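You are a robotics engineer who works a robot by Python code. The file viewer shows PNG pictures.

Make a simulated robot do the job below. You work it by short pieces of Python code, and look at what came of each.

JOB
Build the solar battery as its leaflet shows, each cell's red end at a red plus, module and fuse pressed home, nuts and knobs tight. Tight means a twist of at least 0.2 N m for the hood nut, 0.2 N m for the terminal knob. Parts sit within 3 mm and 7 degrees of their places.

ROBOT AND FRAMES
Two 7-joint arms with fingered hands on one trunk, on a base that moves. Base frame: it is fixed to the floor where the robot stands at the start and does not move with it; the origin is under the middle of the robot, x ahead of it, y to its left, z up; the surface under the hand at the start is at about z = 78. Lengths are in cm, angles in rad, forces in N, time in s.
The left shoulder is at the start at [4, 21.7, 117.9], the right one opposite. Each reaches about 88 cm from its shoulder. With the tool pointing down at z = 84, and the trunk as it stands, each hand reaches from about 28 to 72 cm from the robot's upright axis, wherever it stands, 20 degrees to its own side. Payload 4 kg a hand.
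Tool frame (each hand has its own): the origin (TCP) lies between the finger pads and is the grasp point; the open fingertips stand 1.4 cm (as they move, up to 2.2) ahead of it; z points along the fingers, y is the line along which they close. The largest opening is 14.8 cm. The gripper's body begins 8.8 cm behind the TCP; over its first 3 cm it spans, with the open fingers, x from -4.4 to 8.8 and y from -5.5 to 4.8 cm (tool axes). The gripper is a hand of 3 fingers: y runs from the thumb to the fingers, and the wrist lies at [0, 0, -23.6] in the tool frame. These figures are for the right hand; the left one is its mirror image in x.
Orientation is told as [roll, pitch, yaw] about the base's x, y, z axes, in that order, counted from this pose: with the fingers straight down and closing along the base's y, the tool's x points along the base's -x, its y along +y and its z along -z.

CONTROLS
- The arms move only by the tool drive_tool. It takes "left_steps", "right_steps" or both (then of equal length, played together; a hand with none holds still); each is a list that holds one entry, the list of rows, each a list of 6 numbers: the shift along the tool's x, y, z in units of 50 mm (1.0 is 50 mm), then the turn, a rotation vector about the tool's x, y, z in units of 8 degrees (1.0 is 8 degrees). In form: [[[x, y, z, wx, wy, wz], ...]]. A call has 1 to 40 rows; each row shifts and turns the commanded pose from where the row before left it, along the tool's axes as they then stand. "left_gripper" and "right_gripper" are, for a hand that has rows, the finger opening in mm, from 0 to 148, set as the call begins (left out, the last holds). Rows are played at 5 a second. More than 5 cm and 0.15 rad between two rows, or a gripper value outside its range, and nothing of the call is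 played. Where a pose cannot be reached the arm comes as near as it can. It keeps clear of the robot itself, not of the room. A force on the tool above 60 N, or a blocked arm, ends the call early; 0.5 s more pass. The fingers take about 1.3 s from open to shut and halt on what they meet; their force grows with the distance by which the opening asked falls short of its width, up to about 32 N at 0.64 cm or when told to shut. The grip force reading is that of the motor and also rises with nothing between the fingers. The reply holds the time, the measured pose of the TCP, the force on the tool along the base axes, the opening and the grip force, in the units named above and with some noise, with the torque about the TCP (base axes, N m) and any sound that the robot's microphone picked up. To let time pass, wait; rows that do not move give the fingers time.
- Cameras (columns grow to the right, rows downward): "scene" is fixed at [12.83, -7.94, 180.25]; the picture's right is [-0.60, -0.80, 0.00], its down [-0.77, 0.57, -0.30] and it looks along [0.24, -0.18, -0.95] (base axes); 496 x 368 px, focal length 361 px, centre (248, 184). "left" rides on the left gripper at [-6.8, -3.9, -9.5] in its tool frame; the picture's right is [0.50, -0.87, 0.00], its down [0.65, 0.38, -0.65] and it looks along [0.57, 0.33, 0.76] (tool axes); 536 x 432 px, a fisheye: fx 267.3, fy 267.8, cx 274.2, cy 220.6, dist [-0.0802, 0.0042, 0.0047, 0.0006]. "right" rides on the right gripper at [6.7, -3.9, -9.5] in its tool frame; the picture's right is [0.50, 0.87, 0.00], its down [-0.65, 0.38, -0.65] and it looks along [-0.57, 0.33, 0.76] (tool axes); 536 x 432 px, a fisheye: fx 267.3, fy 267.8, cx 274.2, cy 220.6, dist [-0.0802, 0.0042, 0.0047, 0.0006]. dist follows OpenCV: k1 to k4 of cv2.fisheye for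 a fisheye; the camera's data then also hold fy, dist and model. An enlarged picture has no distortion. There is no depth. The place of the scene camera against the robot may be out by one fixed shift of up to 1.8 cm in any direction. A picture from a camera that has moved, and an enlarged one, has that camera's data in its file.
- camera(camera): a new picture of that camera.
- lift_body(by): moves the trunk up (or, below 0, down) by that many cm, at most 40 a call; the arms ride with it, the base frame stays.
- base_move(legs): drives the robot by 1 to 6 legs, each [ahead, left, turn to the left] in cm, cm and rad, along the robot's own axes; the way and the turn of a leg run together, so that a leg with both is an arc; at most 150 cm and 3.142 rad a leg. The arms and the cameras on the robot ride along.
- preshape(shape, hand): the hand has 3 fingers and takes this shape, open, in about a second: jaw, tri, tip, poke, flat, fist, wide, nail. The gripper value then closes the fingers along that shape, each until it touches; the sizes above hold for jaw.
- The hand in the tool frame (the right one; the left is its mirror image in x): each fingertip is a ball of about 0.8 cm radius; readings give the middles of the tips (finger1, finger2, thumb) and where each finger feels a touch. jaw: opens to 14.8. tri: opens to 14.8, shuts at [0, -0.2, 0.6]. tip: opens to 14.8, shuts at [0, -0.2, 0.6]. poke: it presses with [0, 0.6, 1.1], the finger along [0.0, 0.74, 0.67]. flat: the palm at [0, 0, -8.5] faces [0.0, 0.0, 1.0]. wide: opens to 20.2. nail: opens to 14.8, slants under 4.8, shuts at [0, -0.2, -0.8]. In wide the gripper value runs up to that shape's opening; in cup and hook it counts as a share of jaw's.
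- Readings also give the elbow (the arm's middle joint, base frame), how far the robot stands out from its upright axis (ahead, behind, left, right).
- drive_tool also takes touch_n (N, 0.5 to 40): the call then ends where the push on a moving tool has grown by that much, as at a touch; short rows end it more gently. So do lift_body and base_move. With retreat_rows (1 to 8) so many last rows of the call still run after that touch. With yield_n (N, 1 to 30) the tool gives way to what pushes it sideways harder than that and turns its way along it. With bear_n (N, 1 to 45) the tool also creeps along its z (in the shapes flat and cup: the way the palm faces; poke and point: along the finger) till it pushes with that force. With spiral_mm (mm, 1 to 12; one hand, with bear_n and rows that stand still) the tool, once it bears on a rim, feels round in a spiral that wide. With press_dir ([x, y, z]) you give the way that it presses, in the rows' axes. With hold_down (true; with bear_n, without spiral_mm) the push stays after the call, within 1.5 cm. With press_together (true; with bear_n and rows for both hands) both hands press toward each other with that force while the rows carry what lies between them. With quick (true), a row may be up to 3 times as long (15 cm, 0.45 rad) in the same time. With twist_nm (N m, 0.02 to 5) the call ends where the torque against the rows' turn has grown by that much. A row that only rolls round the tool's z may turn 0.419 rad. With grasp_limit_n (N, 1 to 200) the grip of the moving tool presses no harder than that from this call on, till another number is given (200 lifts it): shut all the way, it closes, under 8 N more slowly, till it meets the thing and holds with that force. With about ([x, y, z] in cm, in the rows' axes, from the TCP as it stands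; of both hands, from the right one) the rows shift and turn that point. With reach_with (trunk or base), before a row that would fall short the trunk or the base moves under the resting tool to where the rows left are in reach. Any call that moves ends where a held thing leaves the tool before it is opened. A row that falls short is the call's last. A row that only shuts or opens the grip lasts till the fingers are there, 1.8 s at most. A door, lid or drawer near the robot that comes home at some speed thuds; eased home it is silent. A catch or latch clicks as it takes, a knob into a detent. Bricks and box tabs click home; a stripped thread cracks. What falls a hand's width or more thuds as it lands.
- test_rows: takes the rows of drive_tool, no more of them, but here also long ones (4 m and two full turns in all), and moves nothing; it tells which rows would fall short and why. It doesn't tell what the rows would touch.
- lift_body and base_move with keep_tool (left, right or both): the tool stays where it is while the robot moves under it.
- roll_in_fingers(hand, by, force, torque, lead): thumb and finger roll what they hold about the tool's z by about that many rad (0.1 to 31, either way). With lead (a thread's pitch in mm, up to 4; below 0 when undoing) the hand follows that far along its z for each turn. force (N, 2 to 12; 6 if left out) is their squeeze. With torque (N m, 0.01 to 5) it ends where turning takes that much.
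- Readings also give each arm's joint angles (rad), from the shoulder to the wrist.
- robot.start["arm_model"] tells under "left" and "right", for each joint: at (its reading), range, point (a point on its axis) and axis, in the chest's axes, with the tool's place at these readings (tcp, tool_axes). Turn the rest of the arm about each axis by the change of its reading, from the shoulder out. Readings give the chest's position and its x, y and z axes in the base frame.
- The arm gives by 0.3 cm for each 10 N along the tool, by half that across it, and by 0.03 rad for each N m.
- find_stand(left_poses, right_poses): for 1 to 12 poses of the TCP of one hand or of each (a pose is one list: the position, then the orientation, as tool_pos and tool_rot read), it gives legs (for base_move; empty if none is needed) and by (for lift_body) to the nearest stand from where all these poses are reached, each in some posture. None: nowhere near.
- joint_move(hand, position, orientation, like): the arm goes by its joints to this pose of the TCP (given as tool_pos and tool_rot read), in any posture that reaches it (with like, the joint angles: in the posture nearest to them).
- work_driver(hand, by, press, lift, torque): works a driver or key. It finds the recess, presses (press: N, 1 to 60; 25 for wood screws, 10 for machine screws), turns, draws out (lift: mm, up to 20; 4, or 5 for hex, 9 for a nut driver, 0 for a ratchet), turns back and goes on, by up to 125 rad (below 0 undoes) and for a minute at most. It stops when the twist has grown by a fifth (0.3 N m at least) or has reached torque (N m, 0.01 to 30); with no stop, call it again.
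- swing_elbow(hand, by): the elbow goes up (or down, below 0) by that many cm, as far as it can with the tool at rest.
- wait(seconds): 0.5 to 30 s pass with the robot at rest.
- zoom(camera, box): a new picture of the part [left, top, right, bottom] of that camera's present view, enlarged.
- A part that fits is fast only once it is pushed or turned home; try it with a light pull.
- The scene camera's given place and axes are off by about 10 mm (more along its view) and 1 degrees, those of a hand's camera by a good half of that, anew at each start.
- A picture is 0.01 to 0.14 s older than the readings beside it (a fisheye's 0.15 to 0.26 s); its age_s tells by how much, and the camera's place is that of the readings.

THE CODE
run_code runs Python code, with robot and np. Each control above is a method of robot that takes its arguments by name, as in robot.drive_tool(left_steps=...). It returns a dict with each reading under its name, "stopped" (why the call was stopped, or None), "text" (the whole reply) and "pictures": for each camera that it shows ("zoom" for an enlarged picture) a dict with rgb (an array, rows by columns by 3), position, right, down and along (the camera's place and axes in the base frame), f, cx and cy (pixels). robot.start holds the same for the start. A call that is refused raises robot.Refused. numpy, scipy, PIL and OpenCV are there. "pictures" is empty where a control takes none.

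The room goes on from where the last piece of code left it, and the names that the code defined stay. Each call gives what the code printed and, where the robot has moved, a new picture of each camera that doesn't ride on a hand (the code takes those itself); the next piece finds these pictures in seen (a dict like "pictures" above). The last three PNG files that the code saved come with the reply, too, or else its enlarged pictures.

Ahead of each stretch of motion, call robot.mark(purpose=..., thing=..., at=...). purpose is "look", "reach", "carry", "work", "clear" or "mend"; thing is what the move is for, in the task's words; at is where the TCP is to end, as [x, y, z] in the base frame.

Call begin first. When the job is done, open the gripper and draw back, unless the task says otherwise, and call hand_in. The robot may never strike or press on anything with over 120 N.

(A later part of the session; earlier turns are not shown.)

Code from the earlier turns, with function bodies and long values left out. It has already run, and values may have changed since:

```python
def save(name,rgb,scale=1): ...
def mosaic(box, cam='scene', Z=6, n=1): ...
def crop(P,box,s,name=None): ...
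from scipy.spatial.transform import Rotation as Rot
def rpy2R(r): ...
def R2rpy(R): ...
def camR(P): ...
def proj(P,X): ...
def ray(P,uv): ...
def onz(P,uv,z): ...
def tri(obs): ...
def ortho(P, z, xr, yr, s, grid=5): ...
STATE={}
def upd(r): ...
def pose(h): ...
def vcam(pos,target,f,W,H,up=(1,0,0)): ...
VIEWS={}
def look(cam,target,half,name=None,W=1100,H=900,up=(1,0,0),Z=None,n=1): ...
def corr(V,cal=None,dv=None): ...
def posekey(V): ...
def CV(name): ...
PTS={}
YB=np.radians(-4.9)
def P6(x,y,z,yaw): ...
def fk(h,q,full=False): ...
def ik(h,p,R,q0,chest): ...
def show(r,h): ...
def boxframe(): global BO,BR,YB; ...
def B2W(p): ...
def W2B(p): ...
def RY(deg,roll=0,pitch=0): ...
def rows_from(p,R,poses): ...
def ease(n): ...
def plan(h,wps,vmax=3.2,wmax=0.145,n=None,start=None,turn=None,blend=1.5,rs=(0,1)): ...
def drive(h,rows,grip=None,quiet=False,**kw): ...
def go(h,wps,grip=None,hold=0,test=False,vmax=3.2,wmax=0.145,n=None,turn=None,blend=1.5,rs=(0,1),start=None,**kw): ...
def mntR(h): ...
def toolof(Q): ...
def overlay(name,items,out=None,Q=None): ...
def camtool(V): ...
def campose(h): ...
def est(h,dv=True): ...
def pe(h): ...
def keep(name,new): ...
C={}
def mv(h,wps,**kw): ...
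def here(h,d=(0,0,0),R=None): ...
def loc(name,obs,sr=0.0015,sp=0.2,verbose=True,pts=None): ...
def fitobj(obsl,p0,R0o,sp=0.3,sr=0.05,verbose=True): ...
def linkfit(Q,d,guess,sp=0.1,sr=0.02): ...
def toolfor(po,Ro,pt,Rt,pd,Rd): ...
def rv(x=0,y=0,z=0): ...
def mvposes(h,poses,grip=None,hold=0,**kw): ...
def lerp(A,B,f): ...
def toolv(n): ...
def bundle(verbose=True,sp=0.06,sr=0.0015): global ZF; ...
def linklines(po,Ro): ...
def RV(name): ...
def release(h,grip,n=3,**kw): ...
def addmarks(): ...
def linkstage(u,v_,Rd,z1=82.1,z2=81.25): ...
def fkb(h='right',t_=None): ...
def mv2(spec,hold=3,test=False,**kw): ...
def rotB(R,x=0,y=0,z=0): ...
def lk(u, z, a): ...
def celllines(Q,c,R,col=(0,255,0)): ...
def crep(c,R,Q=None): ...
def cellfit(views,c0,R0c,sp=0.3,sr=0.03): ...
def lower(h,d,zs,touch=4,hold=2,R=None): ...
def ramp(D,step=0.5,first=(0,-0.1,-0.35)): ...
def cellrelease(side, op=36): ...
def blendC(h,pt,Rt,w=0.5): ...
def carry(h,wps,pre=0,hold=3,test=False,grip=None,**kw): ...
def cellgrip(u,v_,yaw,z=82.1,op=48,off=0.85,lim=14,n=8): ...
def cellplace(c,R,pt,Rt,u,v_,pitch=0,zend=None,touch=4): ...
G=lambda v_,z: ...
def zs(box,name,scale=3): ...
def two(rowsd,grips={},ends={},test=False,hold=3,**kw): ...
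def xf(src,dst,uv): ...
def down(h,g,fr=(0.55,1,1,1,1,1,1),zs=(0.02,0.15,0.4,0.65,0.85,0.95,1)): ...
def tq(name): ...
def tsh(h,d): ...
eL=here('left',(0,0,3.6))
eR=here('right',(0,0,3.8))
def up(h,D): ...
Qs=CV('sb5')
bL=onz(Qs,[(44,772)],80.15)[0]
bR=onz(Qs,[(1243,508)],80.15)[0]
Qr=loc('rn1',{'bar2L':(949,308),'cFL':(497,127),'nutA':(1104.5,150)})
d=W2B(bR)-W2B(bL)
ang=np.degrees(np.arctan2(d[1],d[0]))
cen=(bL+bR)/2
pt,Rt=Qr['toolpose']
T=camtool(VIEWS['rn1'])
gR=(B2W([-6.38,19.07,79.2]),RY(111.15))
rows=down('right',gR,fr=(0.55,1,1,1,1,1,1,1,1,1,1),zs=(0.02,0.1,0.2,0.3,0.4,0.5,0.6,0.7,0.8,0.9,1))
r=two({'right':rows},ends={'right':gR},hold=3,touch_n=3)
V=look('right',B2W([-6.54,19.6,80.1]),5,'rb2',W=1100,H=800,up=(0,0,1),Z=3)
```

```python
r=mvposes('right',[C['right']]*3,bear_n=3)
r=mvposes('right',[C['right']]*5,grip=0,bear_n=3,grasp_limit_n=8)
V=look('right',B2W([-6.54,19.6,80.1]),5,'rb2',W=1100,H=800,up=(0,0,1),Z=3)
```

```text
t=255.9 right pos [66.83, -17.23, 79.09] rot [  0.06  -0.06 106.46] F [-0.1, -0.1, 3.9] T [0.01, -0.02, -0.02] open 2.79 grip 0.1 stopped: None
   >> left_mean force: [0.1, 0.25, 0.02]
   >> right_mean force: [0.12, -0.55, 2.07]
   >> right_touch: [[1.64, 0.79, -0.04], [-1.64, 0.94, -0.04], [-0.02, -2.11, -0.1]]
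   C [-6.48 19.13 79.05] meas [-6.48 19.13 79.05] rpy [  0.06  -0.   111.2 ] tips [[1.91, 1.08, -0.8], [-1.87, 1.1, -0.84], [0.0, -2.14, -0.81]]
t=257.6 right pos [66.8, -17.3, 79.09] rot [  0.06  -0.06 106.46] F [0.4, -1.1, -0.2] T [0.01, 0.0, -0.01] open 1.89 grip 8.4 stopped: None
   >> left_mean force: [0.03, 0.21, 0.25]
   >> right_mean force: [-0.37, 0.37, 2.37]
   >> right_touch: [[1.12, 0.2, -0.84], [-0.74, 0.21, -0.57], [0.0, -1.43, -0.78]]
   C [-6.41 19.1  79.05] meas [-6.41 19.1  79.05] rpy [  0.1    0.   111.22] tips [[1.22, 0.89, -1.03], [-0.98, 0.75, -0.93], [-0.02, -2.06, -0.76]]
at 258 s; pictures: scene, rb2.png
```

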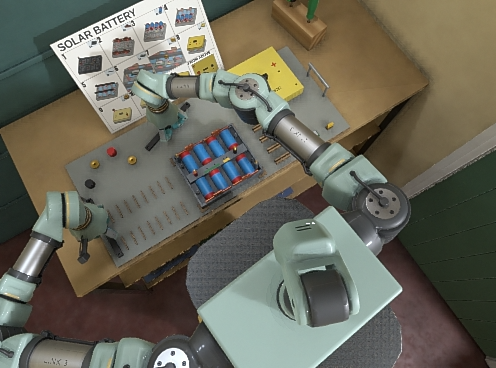

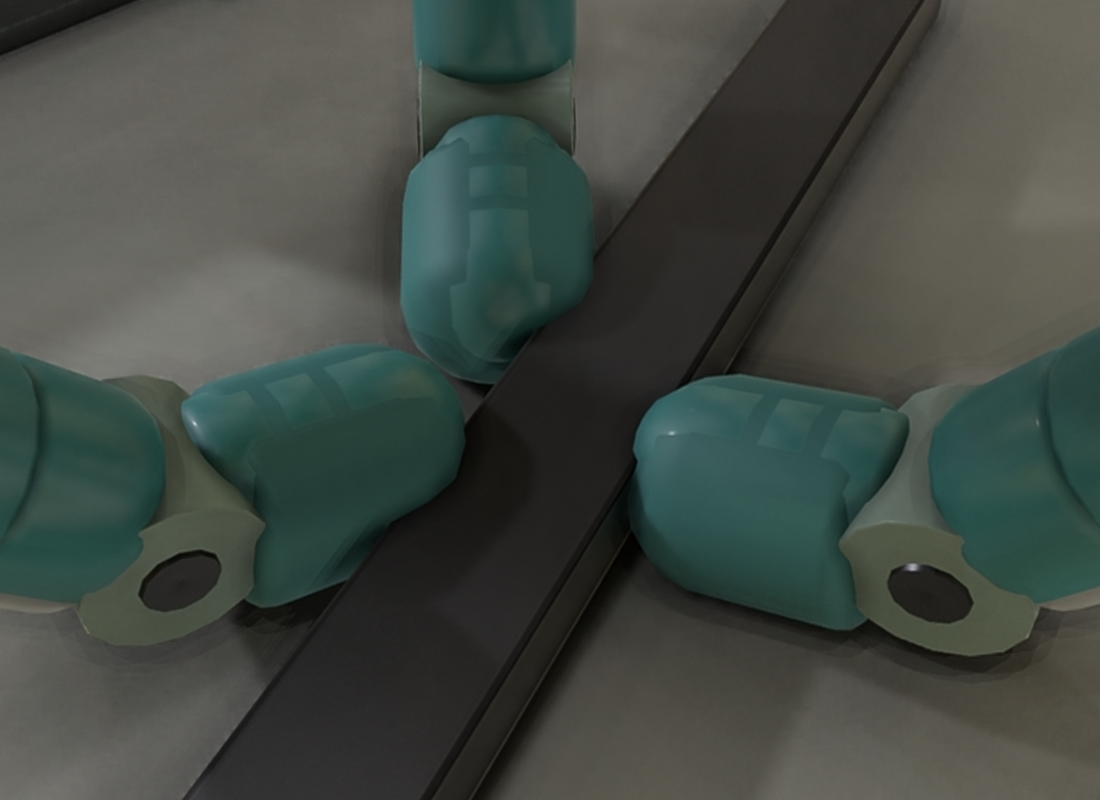

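```python
pt,Rt=C['right']
V=look('right',pt+Rt@[0,-4.5,-2.5],6.5,'rth',W=1200,H=1000,up=(0,0,1),Z=3)
V=look('right',pt+Rt@[4.3,2.3,-2.5],6.5,'rf1',W=1200,H=1000,up=(0,0,1),Z=3)
V=look('scene',B2W([-6.5,19,81]),11,'sb6',W=1400,H=1000,n=2)
```

```text
at 258 s; pictures: rth.png, rf1.png, sb6.png
```

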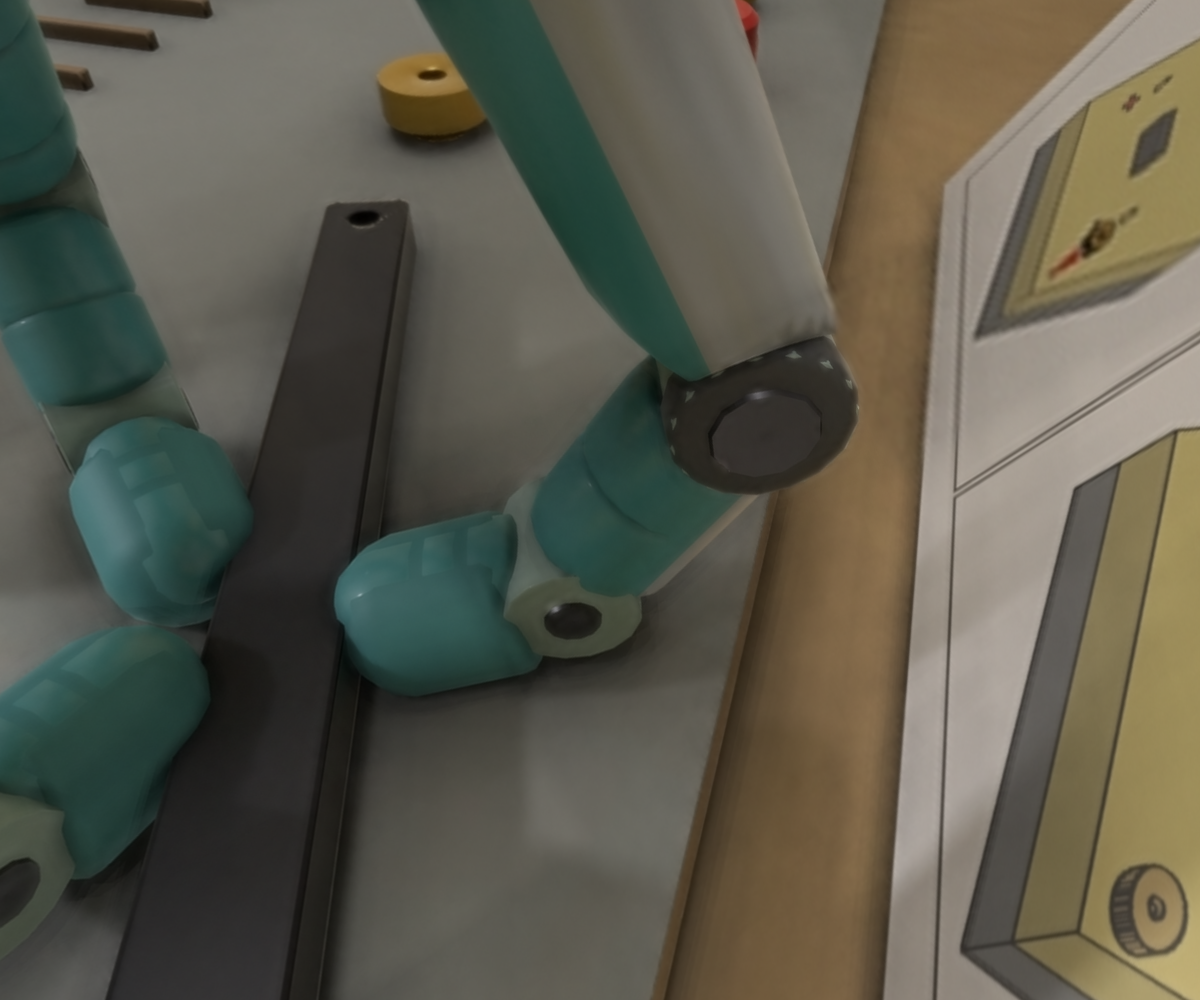

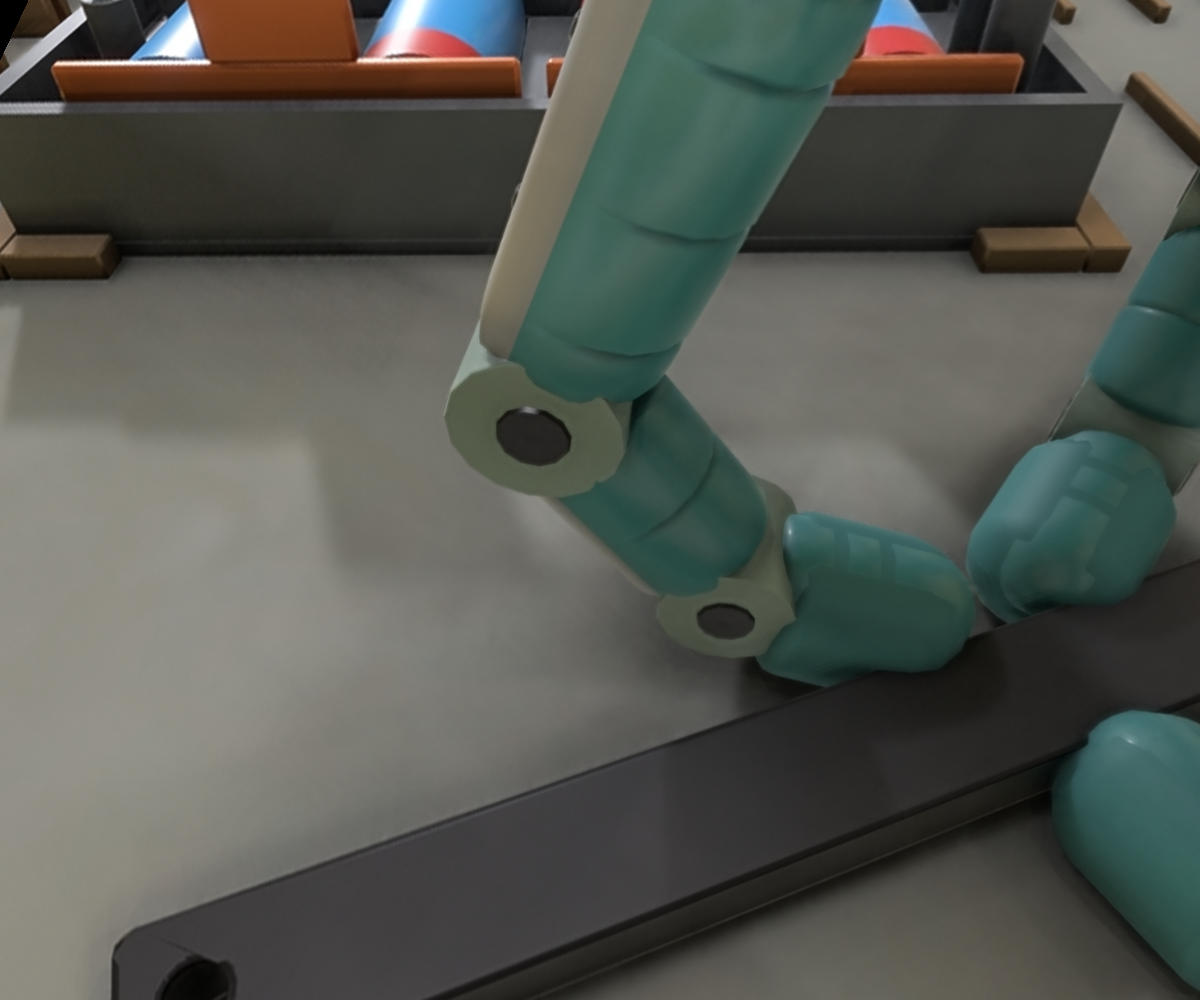

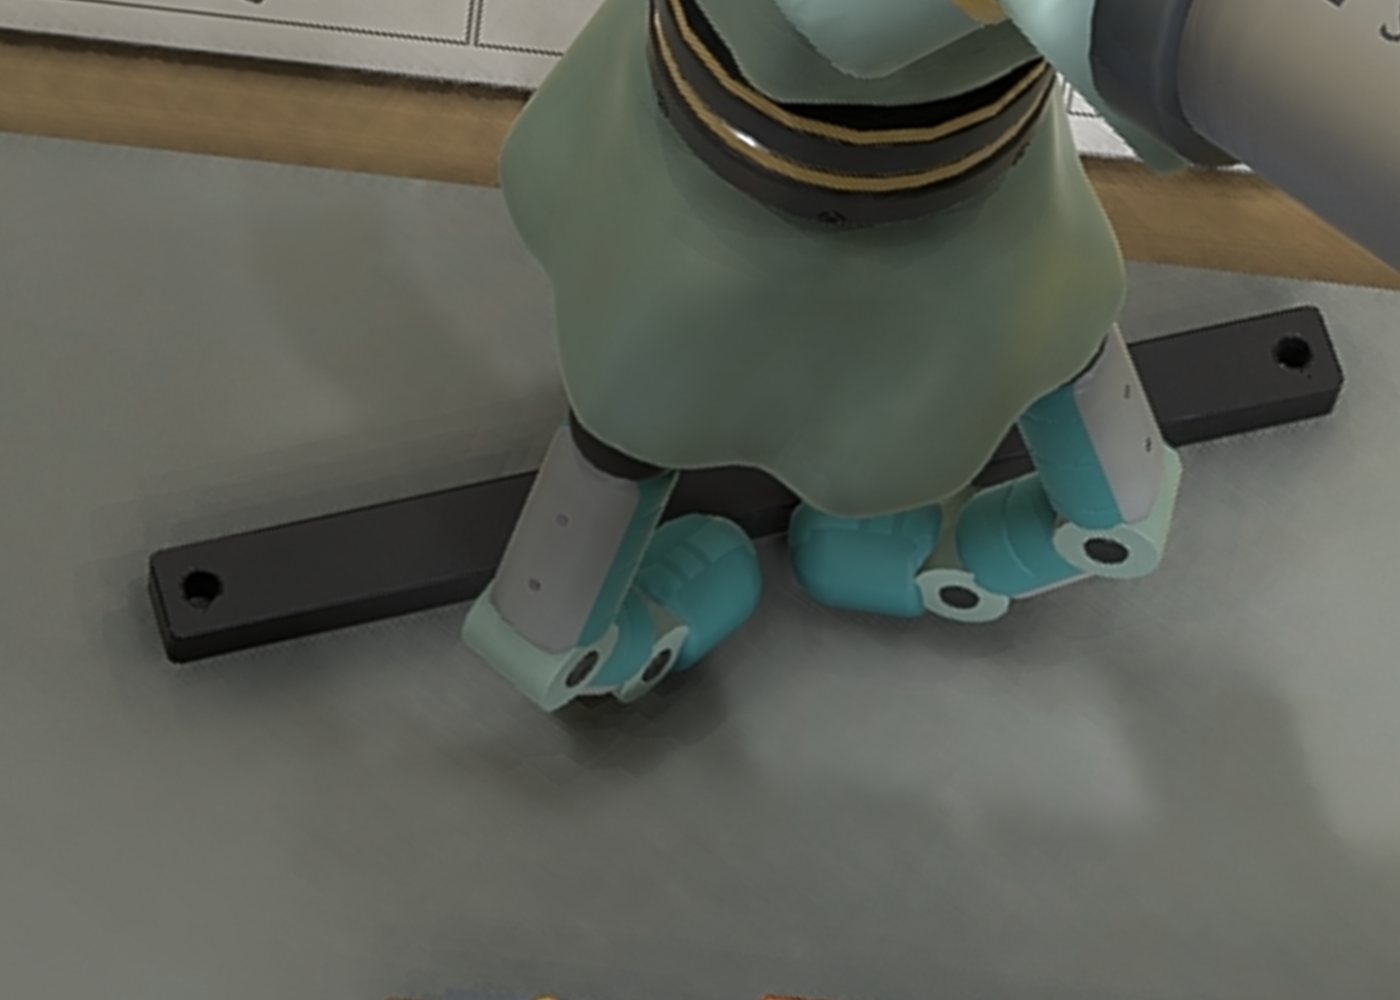

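```python
Qs=CV('sb6')
bL=onz(Qs,[(202,586)],80.15)[0];bR=onz(Qs,[(1293,351)],80.15)[0];print(W2B(bL),W2B(bR),np.linalg.norm(bL-bR))
PTS['bar2L']=bL;PTS['bar2R']=bR
V=look('right',bR,3,'rb1b',W=700,H=700,up=(0,0,1),Z=5)
def onplane(Q,uvs,n,c):
    d=ray(Q,uvs);n=np.asarray(n,float);t=(c-Q['position']@n)/(d@n);return Q['position']+d*t[:,None]
T=camtool(VIEWS['rth']);print('thumb',np.round(onplane(T,[(573,621),(767,433),(857,410),(760,495),(640,620),(580,657),(415,696),(337,600)],(1,0,0),1.0),2))
T=camtool(VIEWS['rf1']);rad=np.array([0.866,0.5,0]);lat=np.array([0.5,-0.866,0])
P=onplane(T,[(725,621),(533,436),(445,415),(540,495),(657,612),(730,657)],lat,0.9);print('f1',np.round(P,2),np.round(P@rad,2))
print('holes in tool',np.round(onz(camtool(VIEWS['rth']),[(364,218)],-1.1),2))
for uv,z in [((1105,550),83.6),((959,597),80.1),((584,667),83.6),((659,665),80.1),((1182,465),83.6),((462,625),83.6),((548,711),83.6)]:
    print(np.round(Rt.T@(onz(Qs,[uv],z)[0]-pt),2))
print(Rt.T@(bL-pt),Rt.T@(bR-pt))
```

```text
[-14.949  16.39   80.15 ] [ 2.326 22.912 80.15 ] 18.464877737463766
thumb [[ 1.   -4.13 -1.63]
 [ 1.   -5.92 -4.31]
 [ 1.   -6.69 -4.53]
 [ 1.   -5.97 -3.5 ]
 [ 1.   -4.87 -1.57]
 [ 1.   -4.2  -0.92]
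 [ 1.   -2.21 -0.31]
 [ 1.   -1.7  -2.27]]
f1 [[ 3.54  1.   -1.64]
 [ 5.27  2.   -4.14]
 [ 5.98  2.42 -4.3 ]
 [ 5.26  2.   -3.35]
 [ 4.19  1.38 -1.65]
 [ 3.44  0.94 -0.95]] [3.57 5.57 6.39 5.55 4.32 3.45]
holes in tool [[-8.87 -0.77 -1.1 ]]
[ 4.28  3.94 -4.54]
[ 2.78  2.57 -1.05]
[-4.2   3.9  -4.54]
[-2.26  2.55 -1.05]
[ 5.94  2.81 -4.54]
[-5.82  2.75 -4.54]
[-4.95  4.48 -4.54]
[-8.939 -0.559 -1.101] [ 9.525 -0.385 -1.101]
at 258 s; pictures: rb1b.png
```

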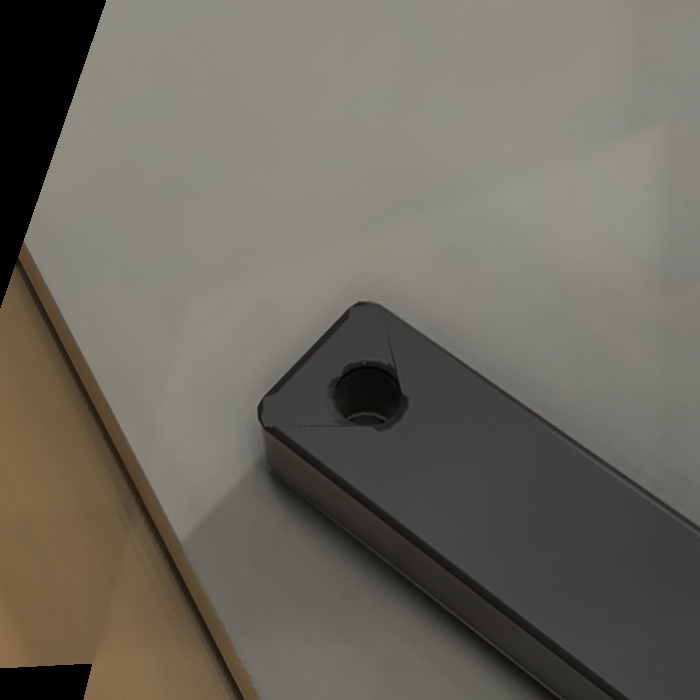

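```python
T=camtool(VIEWS['rb1b']);print('right hole in tool',onz(T,[(367.5,395)],-1.1))
ob=(bL+bR)/2;dd=W2B(bR)-W2B(bL);Rb=rv(z=np.degrees(np.arctan2(dd[1],dd[0])))
pd,Rd=toolfor(ob,Rb,*C['right'],B2W([0,4.66,85.5]),rv())
print(W2B(pd),np.degrees(R2rpy(Rd)-[0,0,YB]))
robot.mark(purpose='carry',thing='bar',at=[float(x) for x in pd-[0,0,1.8]])
lift=[here('right',(0,0,z)) for z in (0.3,1.0,1.8)]
rows=rows_from(*C['right'],lift)+plan('right',[here('right',(0.3,-0.8,7))[0],B2W([-3.5,12,88.3]),np.r_[pd[:2],88.3],(pd,Rd)],start=lift[-1],vmax=2.2,rs=(0.15,0.75))
r=two({'right':rows},ends={'right':(pd,Rd)},hold=3)
V=look('right',B2W([-7,4.66,84.5]),6,'rbL',W=1100,H=900,up=(0,0,1),Z=5)
V=look('right',B2W([9.2,4.66,84.5]),3,'rbR',W=900,H=900,up=(0,0,1),Z=5)
V=look('scene',B2W([0,3,84]),12,'sb7',W=1500,H=1000,n=2)
```

```text
right hole in tool [[ 9.449 -0.589 -1.1  ]]
[-0.288  4.183 84.4  ] [ 0.103  0.001 90.539]
t=262.6 right pos [51.5, -21.96, 84.32] rot [-0.06 -0.06 85.94] F [-0.4, -0.5, -0.6] T [0.04, 0.0, 0.02] open 1.85 grip 7.4 stopped: None
   C [-0.29  4.18 84.4 ] meas [-0.42  4.33 84.32] rpy [-0.08 -0.1  90.7 ] tips [[1.23, 0.75, -1.02], [-1.04, 0.67, -0.89], [0.0, -1.96, -0.9]] q [1.499, 0.464, -1.78, 1.808, -2.176, 1.609, 0.96]
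   >> left_mean force: [-0.18, -0.15, -0.06]
   >> right_mean force: [0.03, -0.01, -0.33]
   >> right_touch: [[1.19, 0.09, -0.71], [-0.95, 0.15, -0.49], [0.05, -1.49, -0.62]]
at 263 s; pictures: scene, rbL.png, rbR.png, sb7.png
```

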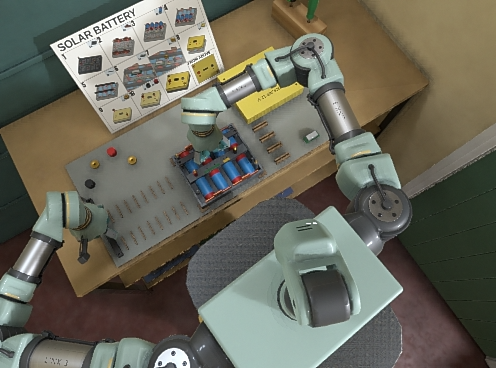

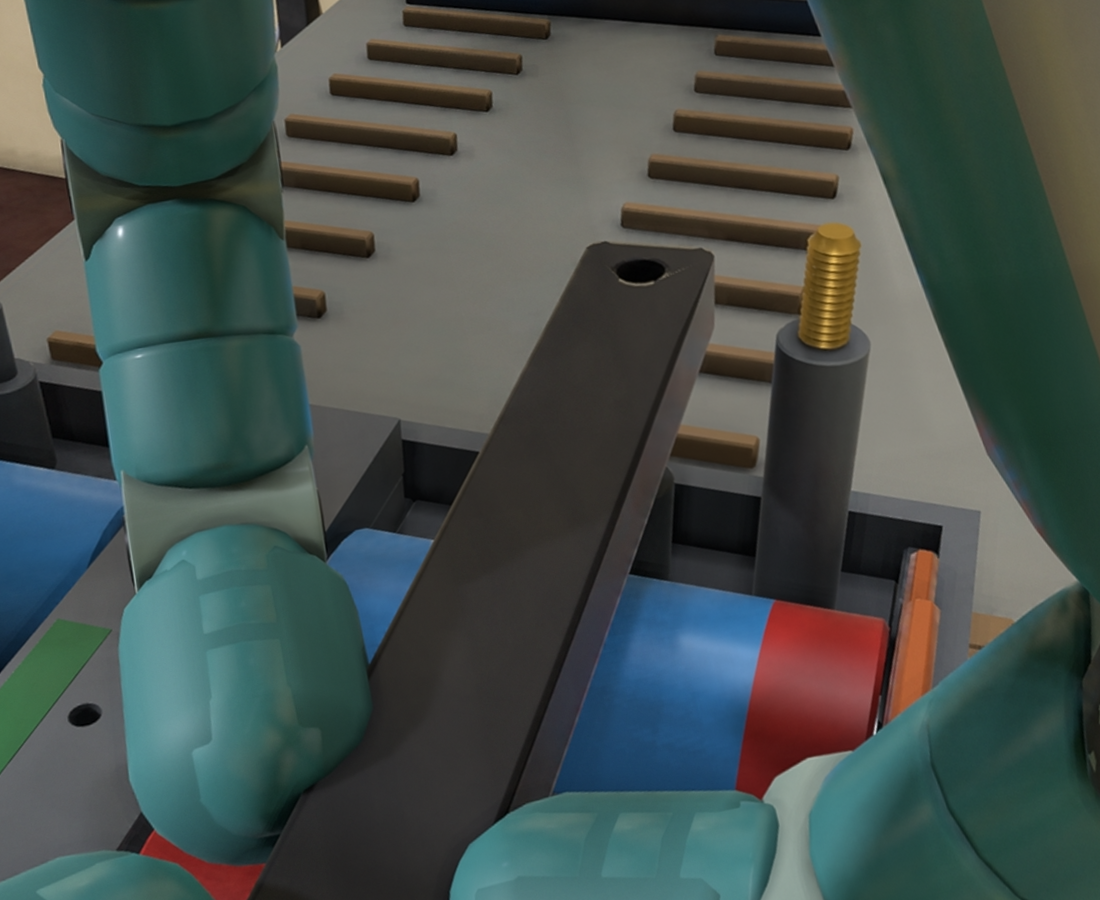

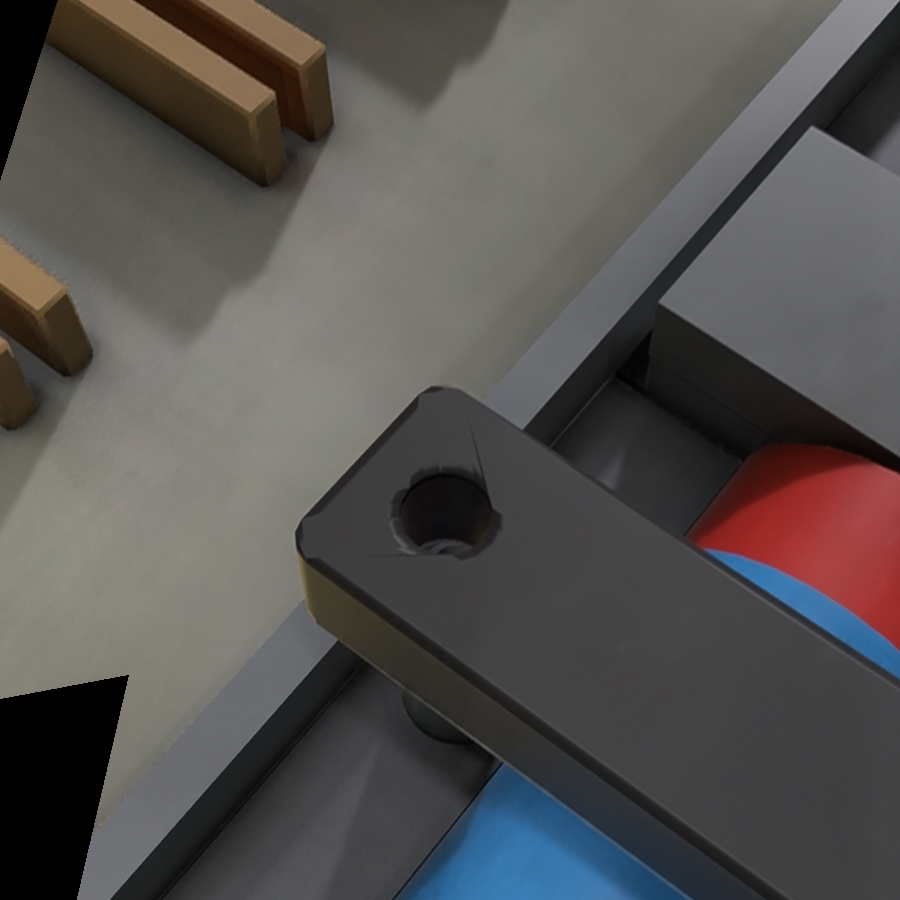

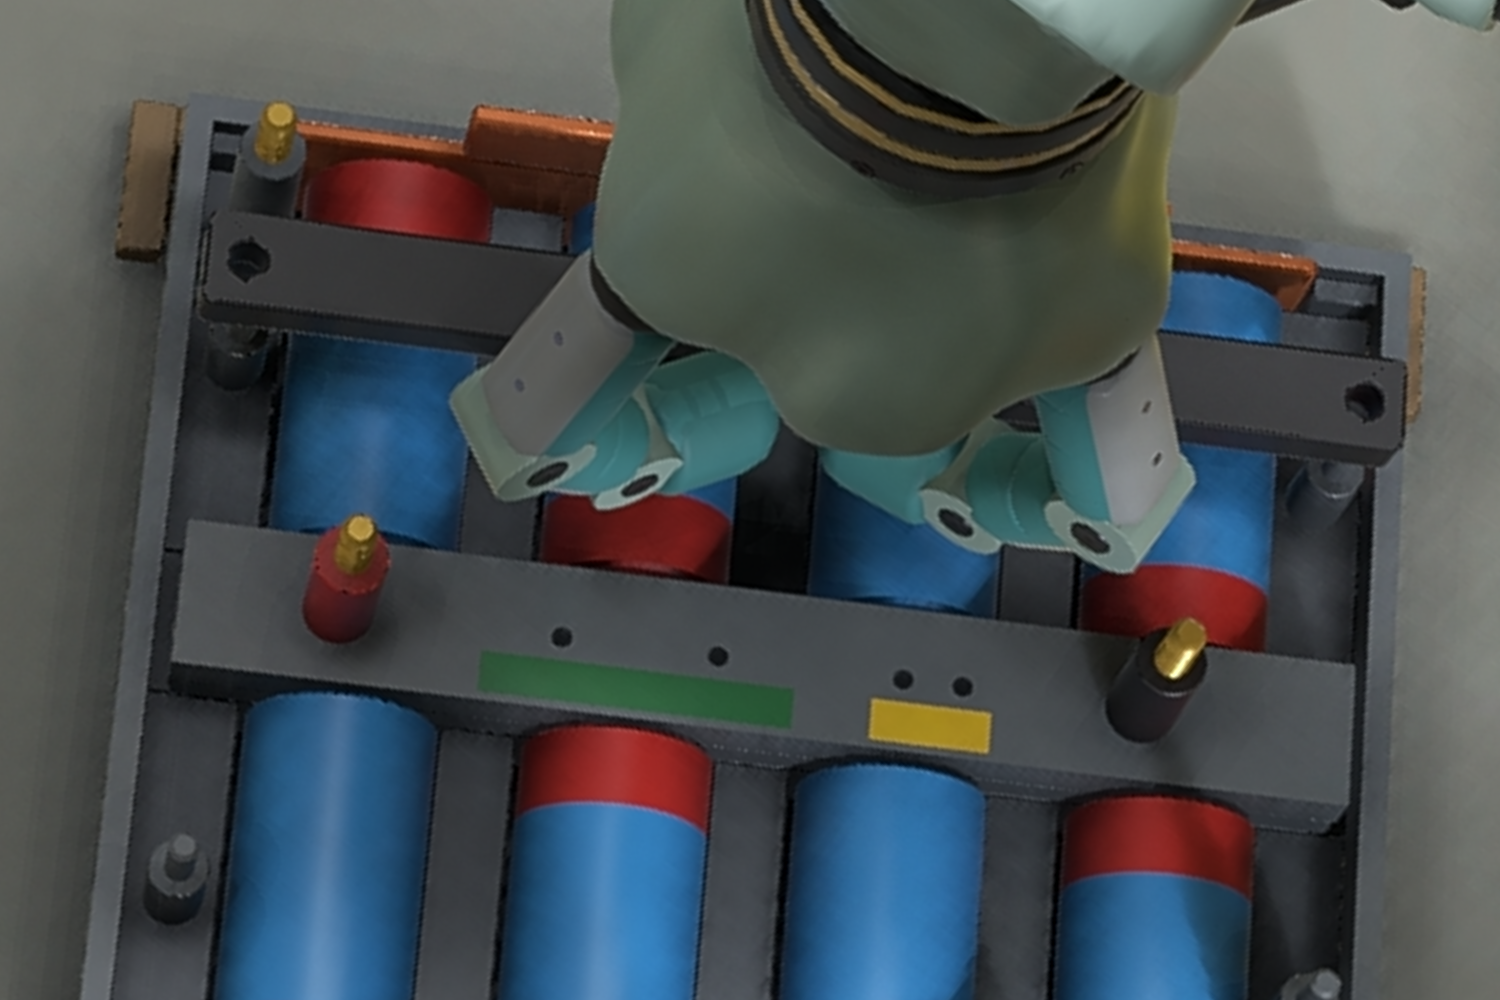

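```python
Qr=loc('rbL',{'gFL':(833,232),'cFL':(980,511),'spFL':(401,420),'h1':(85,715),'spFR':xf('rbR','rbL',(658,304)),'spNR':xf('rbR','rbL',(813,127))})
def sameloc(src,dst):
    "carry the correction of view src over to view dst of the same camera pose"
    A=VIEWS[src];Q=A['loc'];B=dict(VIEWS[dst]);dR=camR(Q)@camR(A).T;Rv=dR@camR(B)
    B.update(position=Q['position'],right=Rv[:,0],down=Rv[:,1],along=Rv[:,2]);B['toolpose']=Q['toolpose'];return B
Qr2=sameloc('rbL','rbR')
Qs=CV('sb7')
so={'gFL':(280,114),'red':(361,527),'blk':(1188,631),'h1':(561.5,637),'h2':(718,656),'f1':(903,679.5),'f2':(962.5,686.5),'pNL':(183,845),'pNR':(1327,979)}
res=np.array([proj(Qs,PTS[k])[0]-uv for k,uv in so.items()]);print(np.round(res,1).tolist(),res.mean(0))
m=res.mean(0)
for nm,o in [('L',[(Qr,(640,271)),(Qs,np.array((247,259))+m)]),('R',[(Qr2,(446,515)),(Qs,np.array((1364,402))+m)])]:
    X,e=tri(o);print(nm,np.round(W2B(X),2),np.round(e,3))
po,Ro=fitobj([(Qr,(-9.23,0,0),(640,271)),(Qr2,(9.23,0,0),(446,515)),(Qs,(-9.23,0,0),np.array((247,259))+m),(Qs,(9.23,0,0),np.array((1364,402))+m)],B2W([0,4.66,85.5]),rv())
print(W2B(po),np.degrees(Rot.from_matrix(BR.T@Ro).as_rotvec()),[np.round(W2B(po+Ro@[s*9.23,0,0]),2) for s in(-1,1)])
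def barlines(po,Ro,L=10.0,w=0.775,hh=1.1):
    it=[]
    for z in (0,-hh): it.append(('line',[po+Ro@np.array(c) for c in [(-L,-w,z),(L,-w,z),(L,w,z),(-L,w,z),(-L,-w,z)]]))
    return it
overlay('rbL',barlines(po,Ro),out='o1',Q=Qr);overlay('rbR',barlines(po,Ro)+[('pt',PTS['pFR'])],out='o2',Q=Qr2)
```

```text
loc rbL d [-0.342 -0.051  0.092] [ 0.046  0.011 -0.014] res {'gFL': [2.3, -0.3], 'cFL': [0.1, 1.6], 'spFL': [-1.2, -0.9], 'h1': [-0.7, -2.5], 'spFR': [-7.7, -4.5], 'spNR': [6.2, 6.5]} 
  tool box [-0.32  4.01 84.42] rpy [-0.08 -0.2  90.71]
[[-2.1, 2.1], [-2.1, 1.9], [-0.1, 1.6], [-0.8, 0.7], [-1.0, 1.1], [-1.0, 0.3], [-0.8, 0.7], [0.6, 1.9], [-2.3, 3.0]] [-1.058  1.468]
L [-9.34  4.64 85.56] [0.031 0.031]
R [ 9.13  4.86 85.12] [0.015 0.015]
fit res [ 1.4 -0.4  0.9  0.4  1.9  2.4  1.4 -0.7] sd [0.011 0.013 0.019 0.259 2.858 0.079]
[-0.092  4.748 85.354] [-0.003  1.324  0.736] [array([-9.32,  4.63, 85.57]), array([ 9.13,  4.87, 85.14])]
at 263 s; pictures: o1.png, o2.png
```

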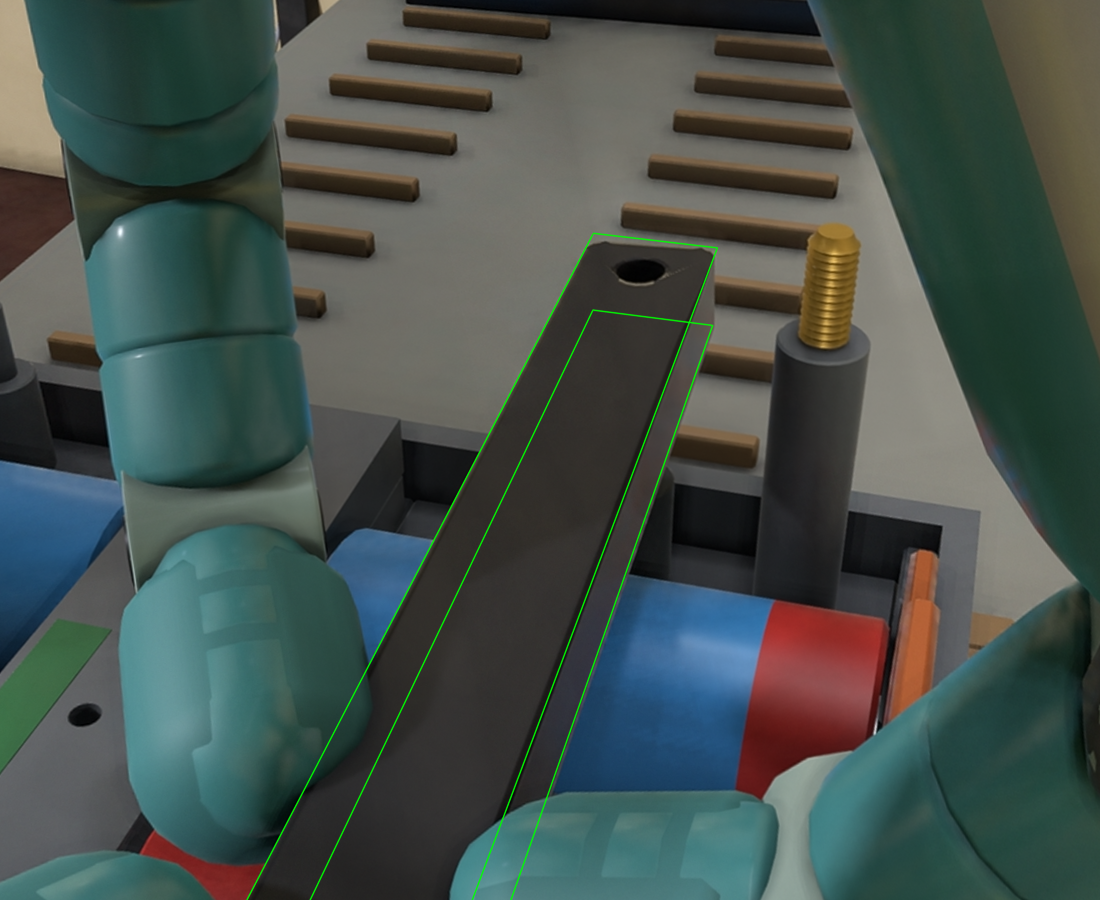

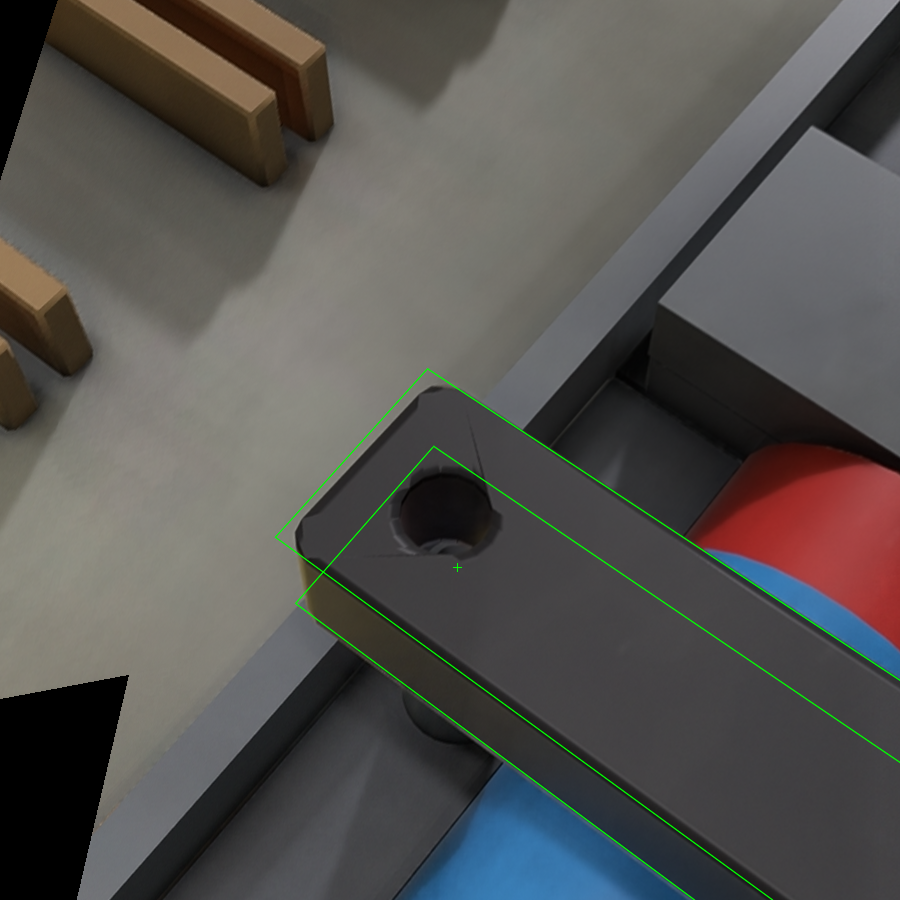

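```python
pt,Rt=Qr['toolpose']
pd,Rd=toolfor(po,Ro,pt,Rt,B2W([0,4.66,85.15]),rv(y=0.5))
dp=pd-pt;dR=Rd@Rt.T;print(BR.T@dp,np.degrees(Rot.from_matrix(dR).as_rotvec()))
p1=C['right'][0]+dp;R1=dR@C['right'][1]
poses=[(p1+[0,0,0.1],R1)]+[(p1+[0,0,z],R1) for z in (0,-0.15,-0.35,-0.55,-0.8,-1.05,-1.3,-1.45)]
robot.mark(purpose='carry',thing='bar',at=[float(x) for x in poses[-1][0]])
r=mvposes('right',poses,hold=3,touch_n=2.5)
V=look('right',B2W([-7,4.66,84.5]),6,'rbL',W=1100,H=900,up=(0,0,1),Z=5)
V=look('right',B2W([9.2,4.66,84.5]),3,'rbR',W=900,H=900,up=(0,0,1),Z=5)
V=look('scene',B2W([0,3,84]),12,'sb7',W=1500,H=1000,n=2)
```

```text
[ 0.096 -0.085 -0.207] [-0.822  0.069 -0.736]
t=264.4 right pos [51.26, -22.06, 83.7] rot [ 0.06  0.92 84.8 ] F [-0.8, -1.2, -0.3] T [0.0, 0.03, 0.0] open 1.86 grip 8.1 stopped: stopped in row 7 (right hand): the force on the tool changed by as much as was asked; the commanded pose now lies on the row's line, as far along as the tool got
   >> right_touch: [[1.23, 0.06, -0.66], [-0.83, 0.13, -0.5], [0.02, -1.43, -0.75]]
   C [-0.3   4.03 83.73] meas [-0.3   4.03 83.73] rpy [ 0.01  0.91 89.57] tips [[1.3, 0.81, -0.94], [-1.04, 0.67, -0.89], [0.0, -1.96, -0.9]]
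at 264 s; pictures: scene, rbL.png, rbR.png, sb7.png
```

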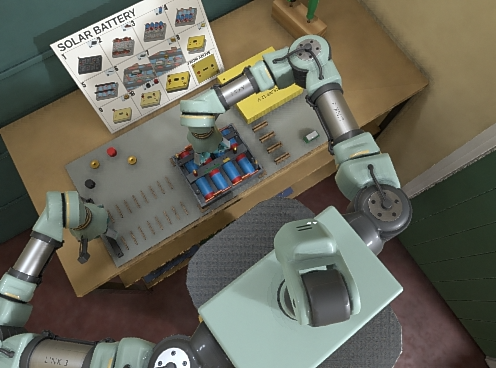

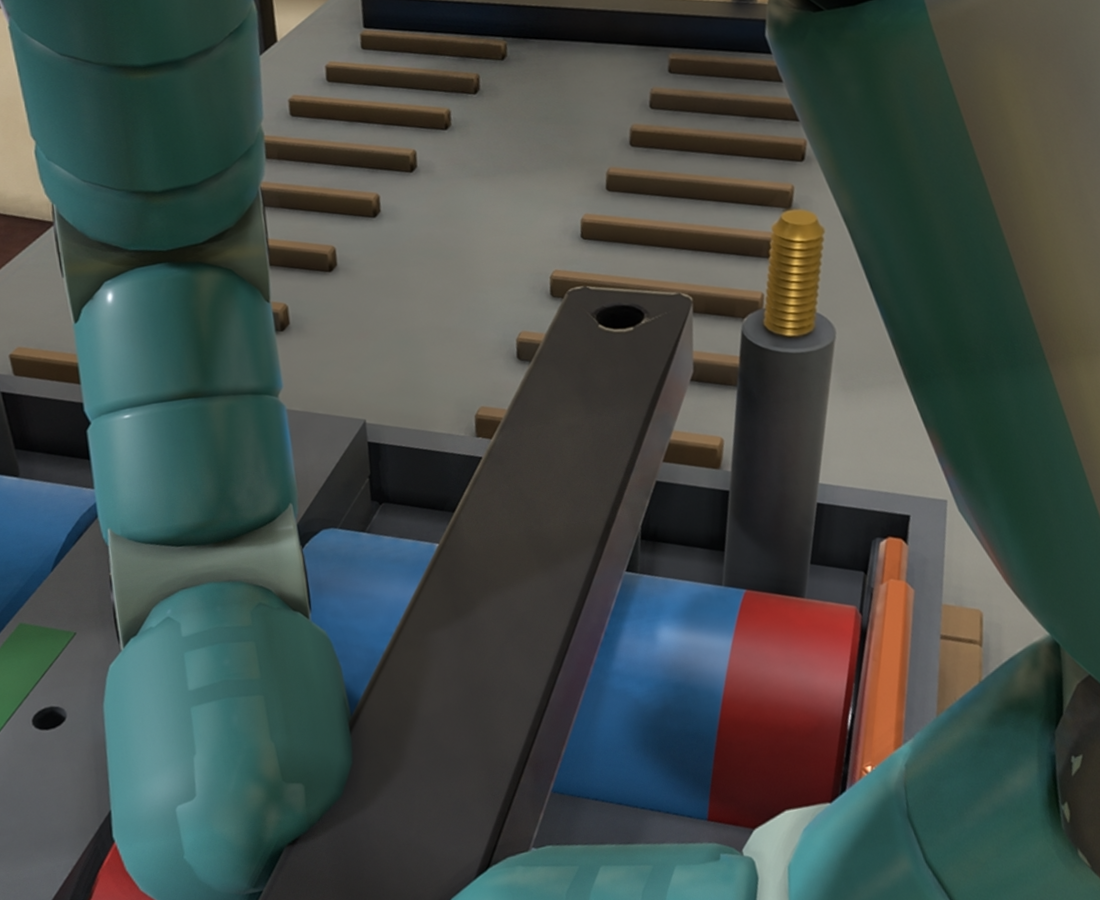

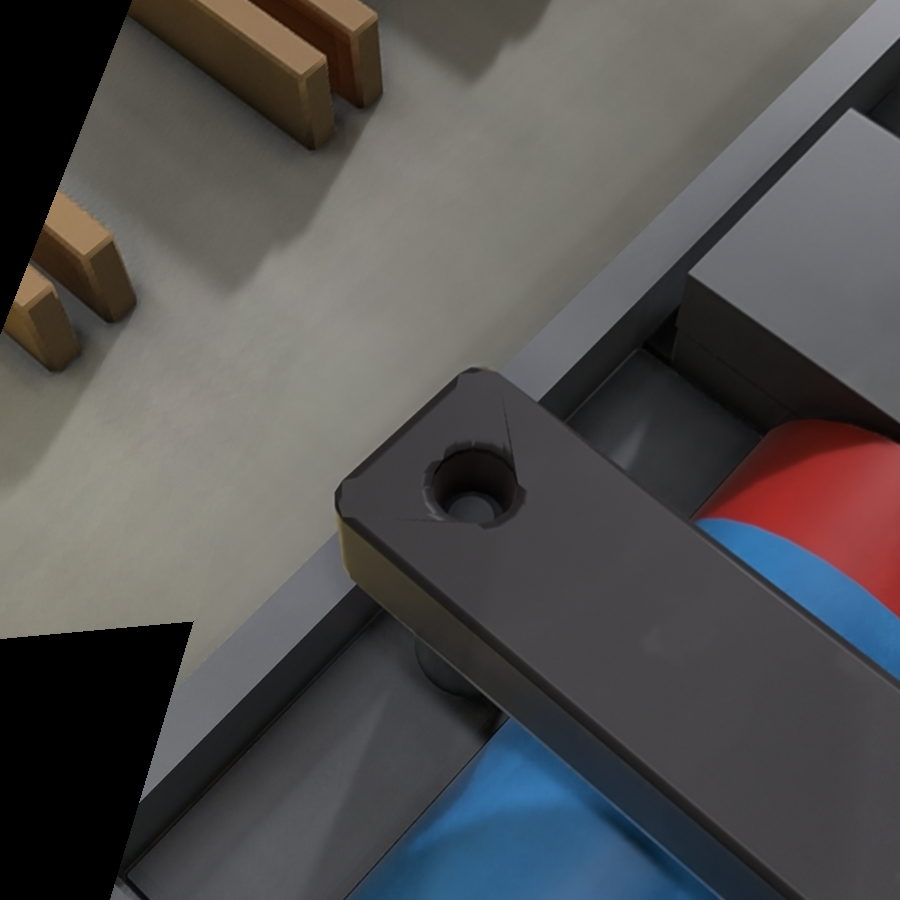

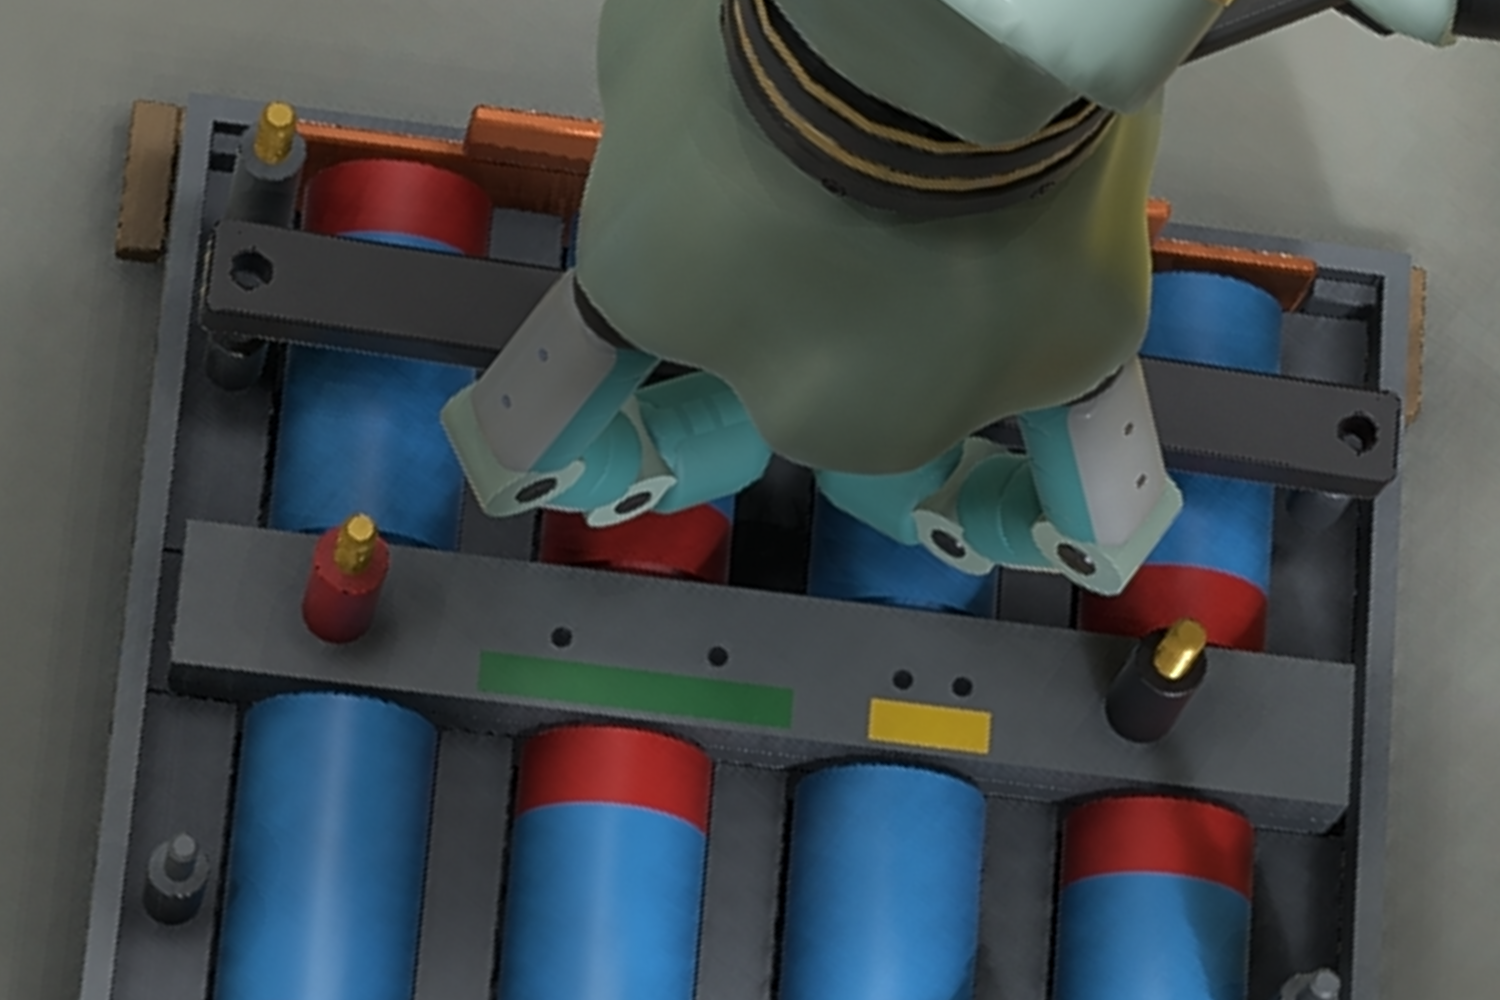

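```python
Qr=loc('rbL',{'gFL':(798,217),'cFL':(947,501),'spFL':(365,420),'h1':(49,718),'spFR':xf('rbR','rbL',(688,273)),'spNR':xf('rbR','rbL',(851,108))})
Qr2=sameloc('rbL','rbR');Qs=CV('sb7')
po,Ro=fitobj([(Qr,(-9.23,0,0),(620,317)),(Qr2,(9.23,0,0),(474,486)),(Qs,(-9.23,0,0),np.array((251,269))+m),(Qs,(9.23,0,0),np.array((1357,433))+m)],B2W([0,4.66,84.8]),rv())
print(W2B(po),np.degrees(Rot.from_matrix(BR.T@Ro).as_rotvec()),[np.round(W2B(po+Ro@[s*9.23,0,0]),2) for s in(-1,1)])
```

```text
loc rbL d [-0.02   0.021 -0.061] [ 0.027 -0.012 -0.042] res {'gFL': [1.4, 0.6], 'cFL': [-0.7, 0.5], 'spFL': [0.5, -0.2], 'h1': [-0.2, -3.6], 'spFR': [-8.5, -3.3], 'spNR': [6.0, 4.5]} 
  tool box [-0.29  4.01 83.68] rpy [-0.05  0.88 89.55]
fit res [-1.1  0.5  0.7  0.3  0.7 -1.4  0.6 -0.7] sd [0.011 0.013 0.019 0.285 2.856 0.081]
[-0.014  4.73  84.601] [-0.007  1.777 -0.526] [array([-9.24,  4.81, 84.89]), array([ 9.21,  4.65, 84.31])]
at 264 s; pictures: none, as the robot has not moved
```

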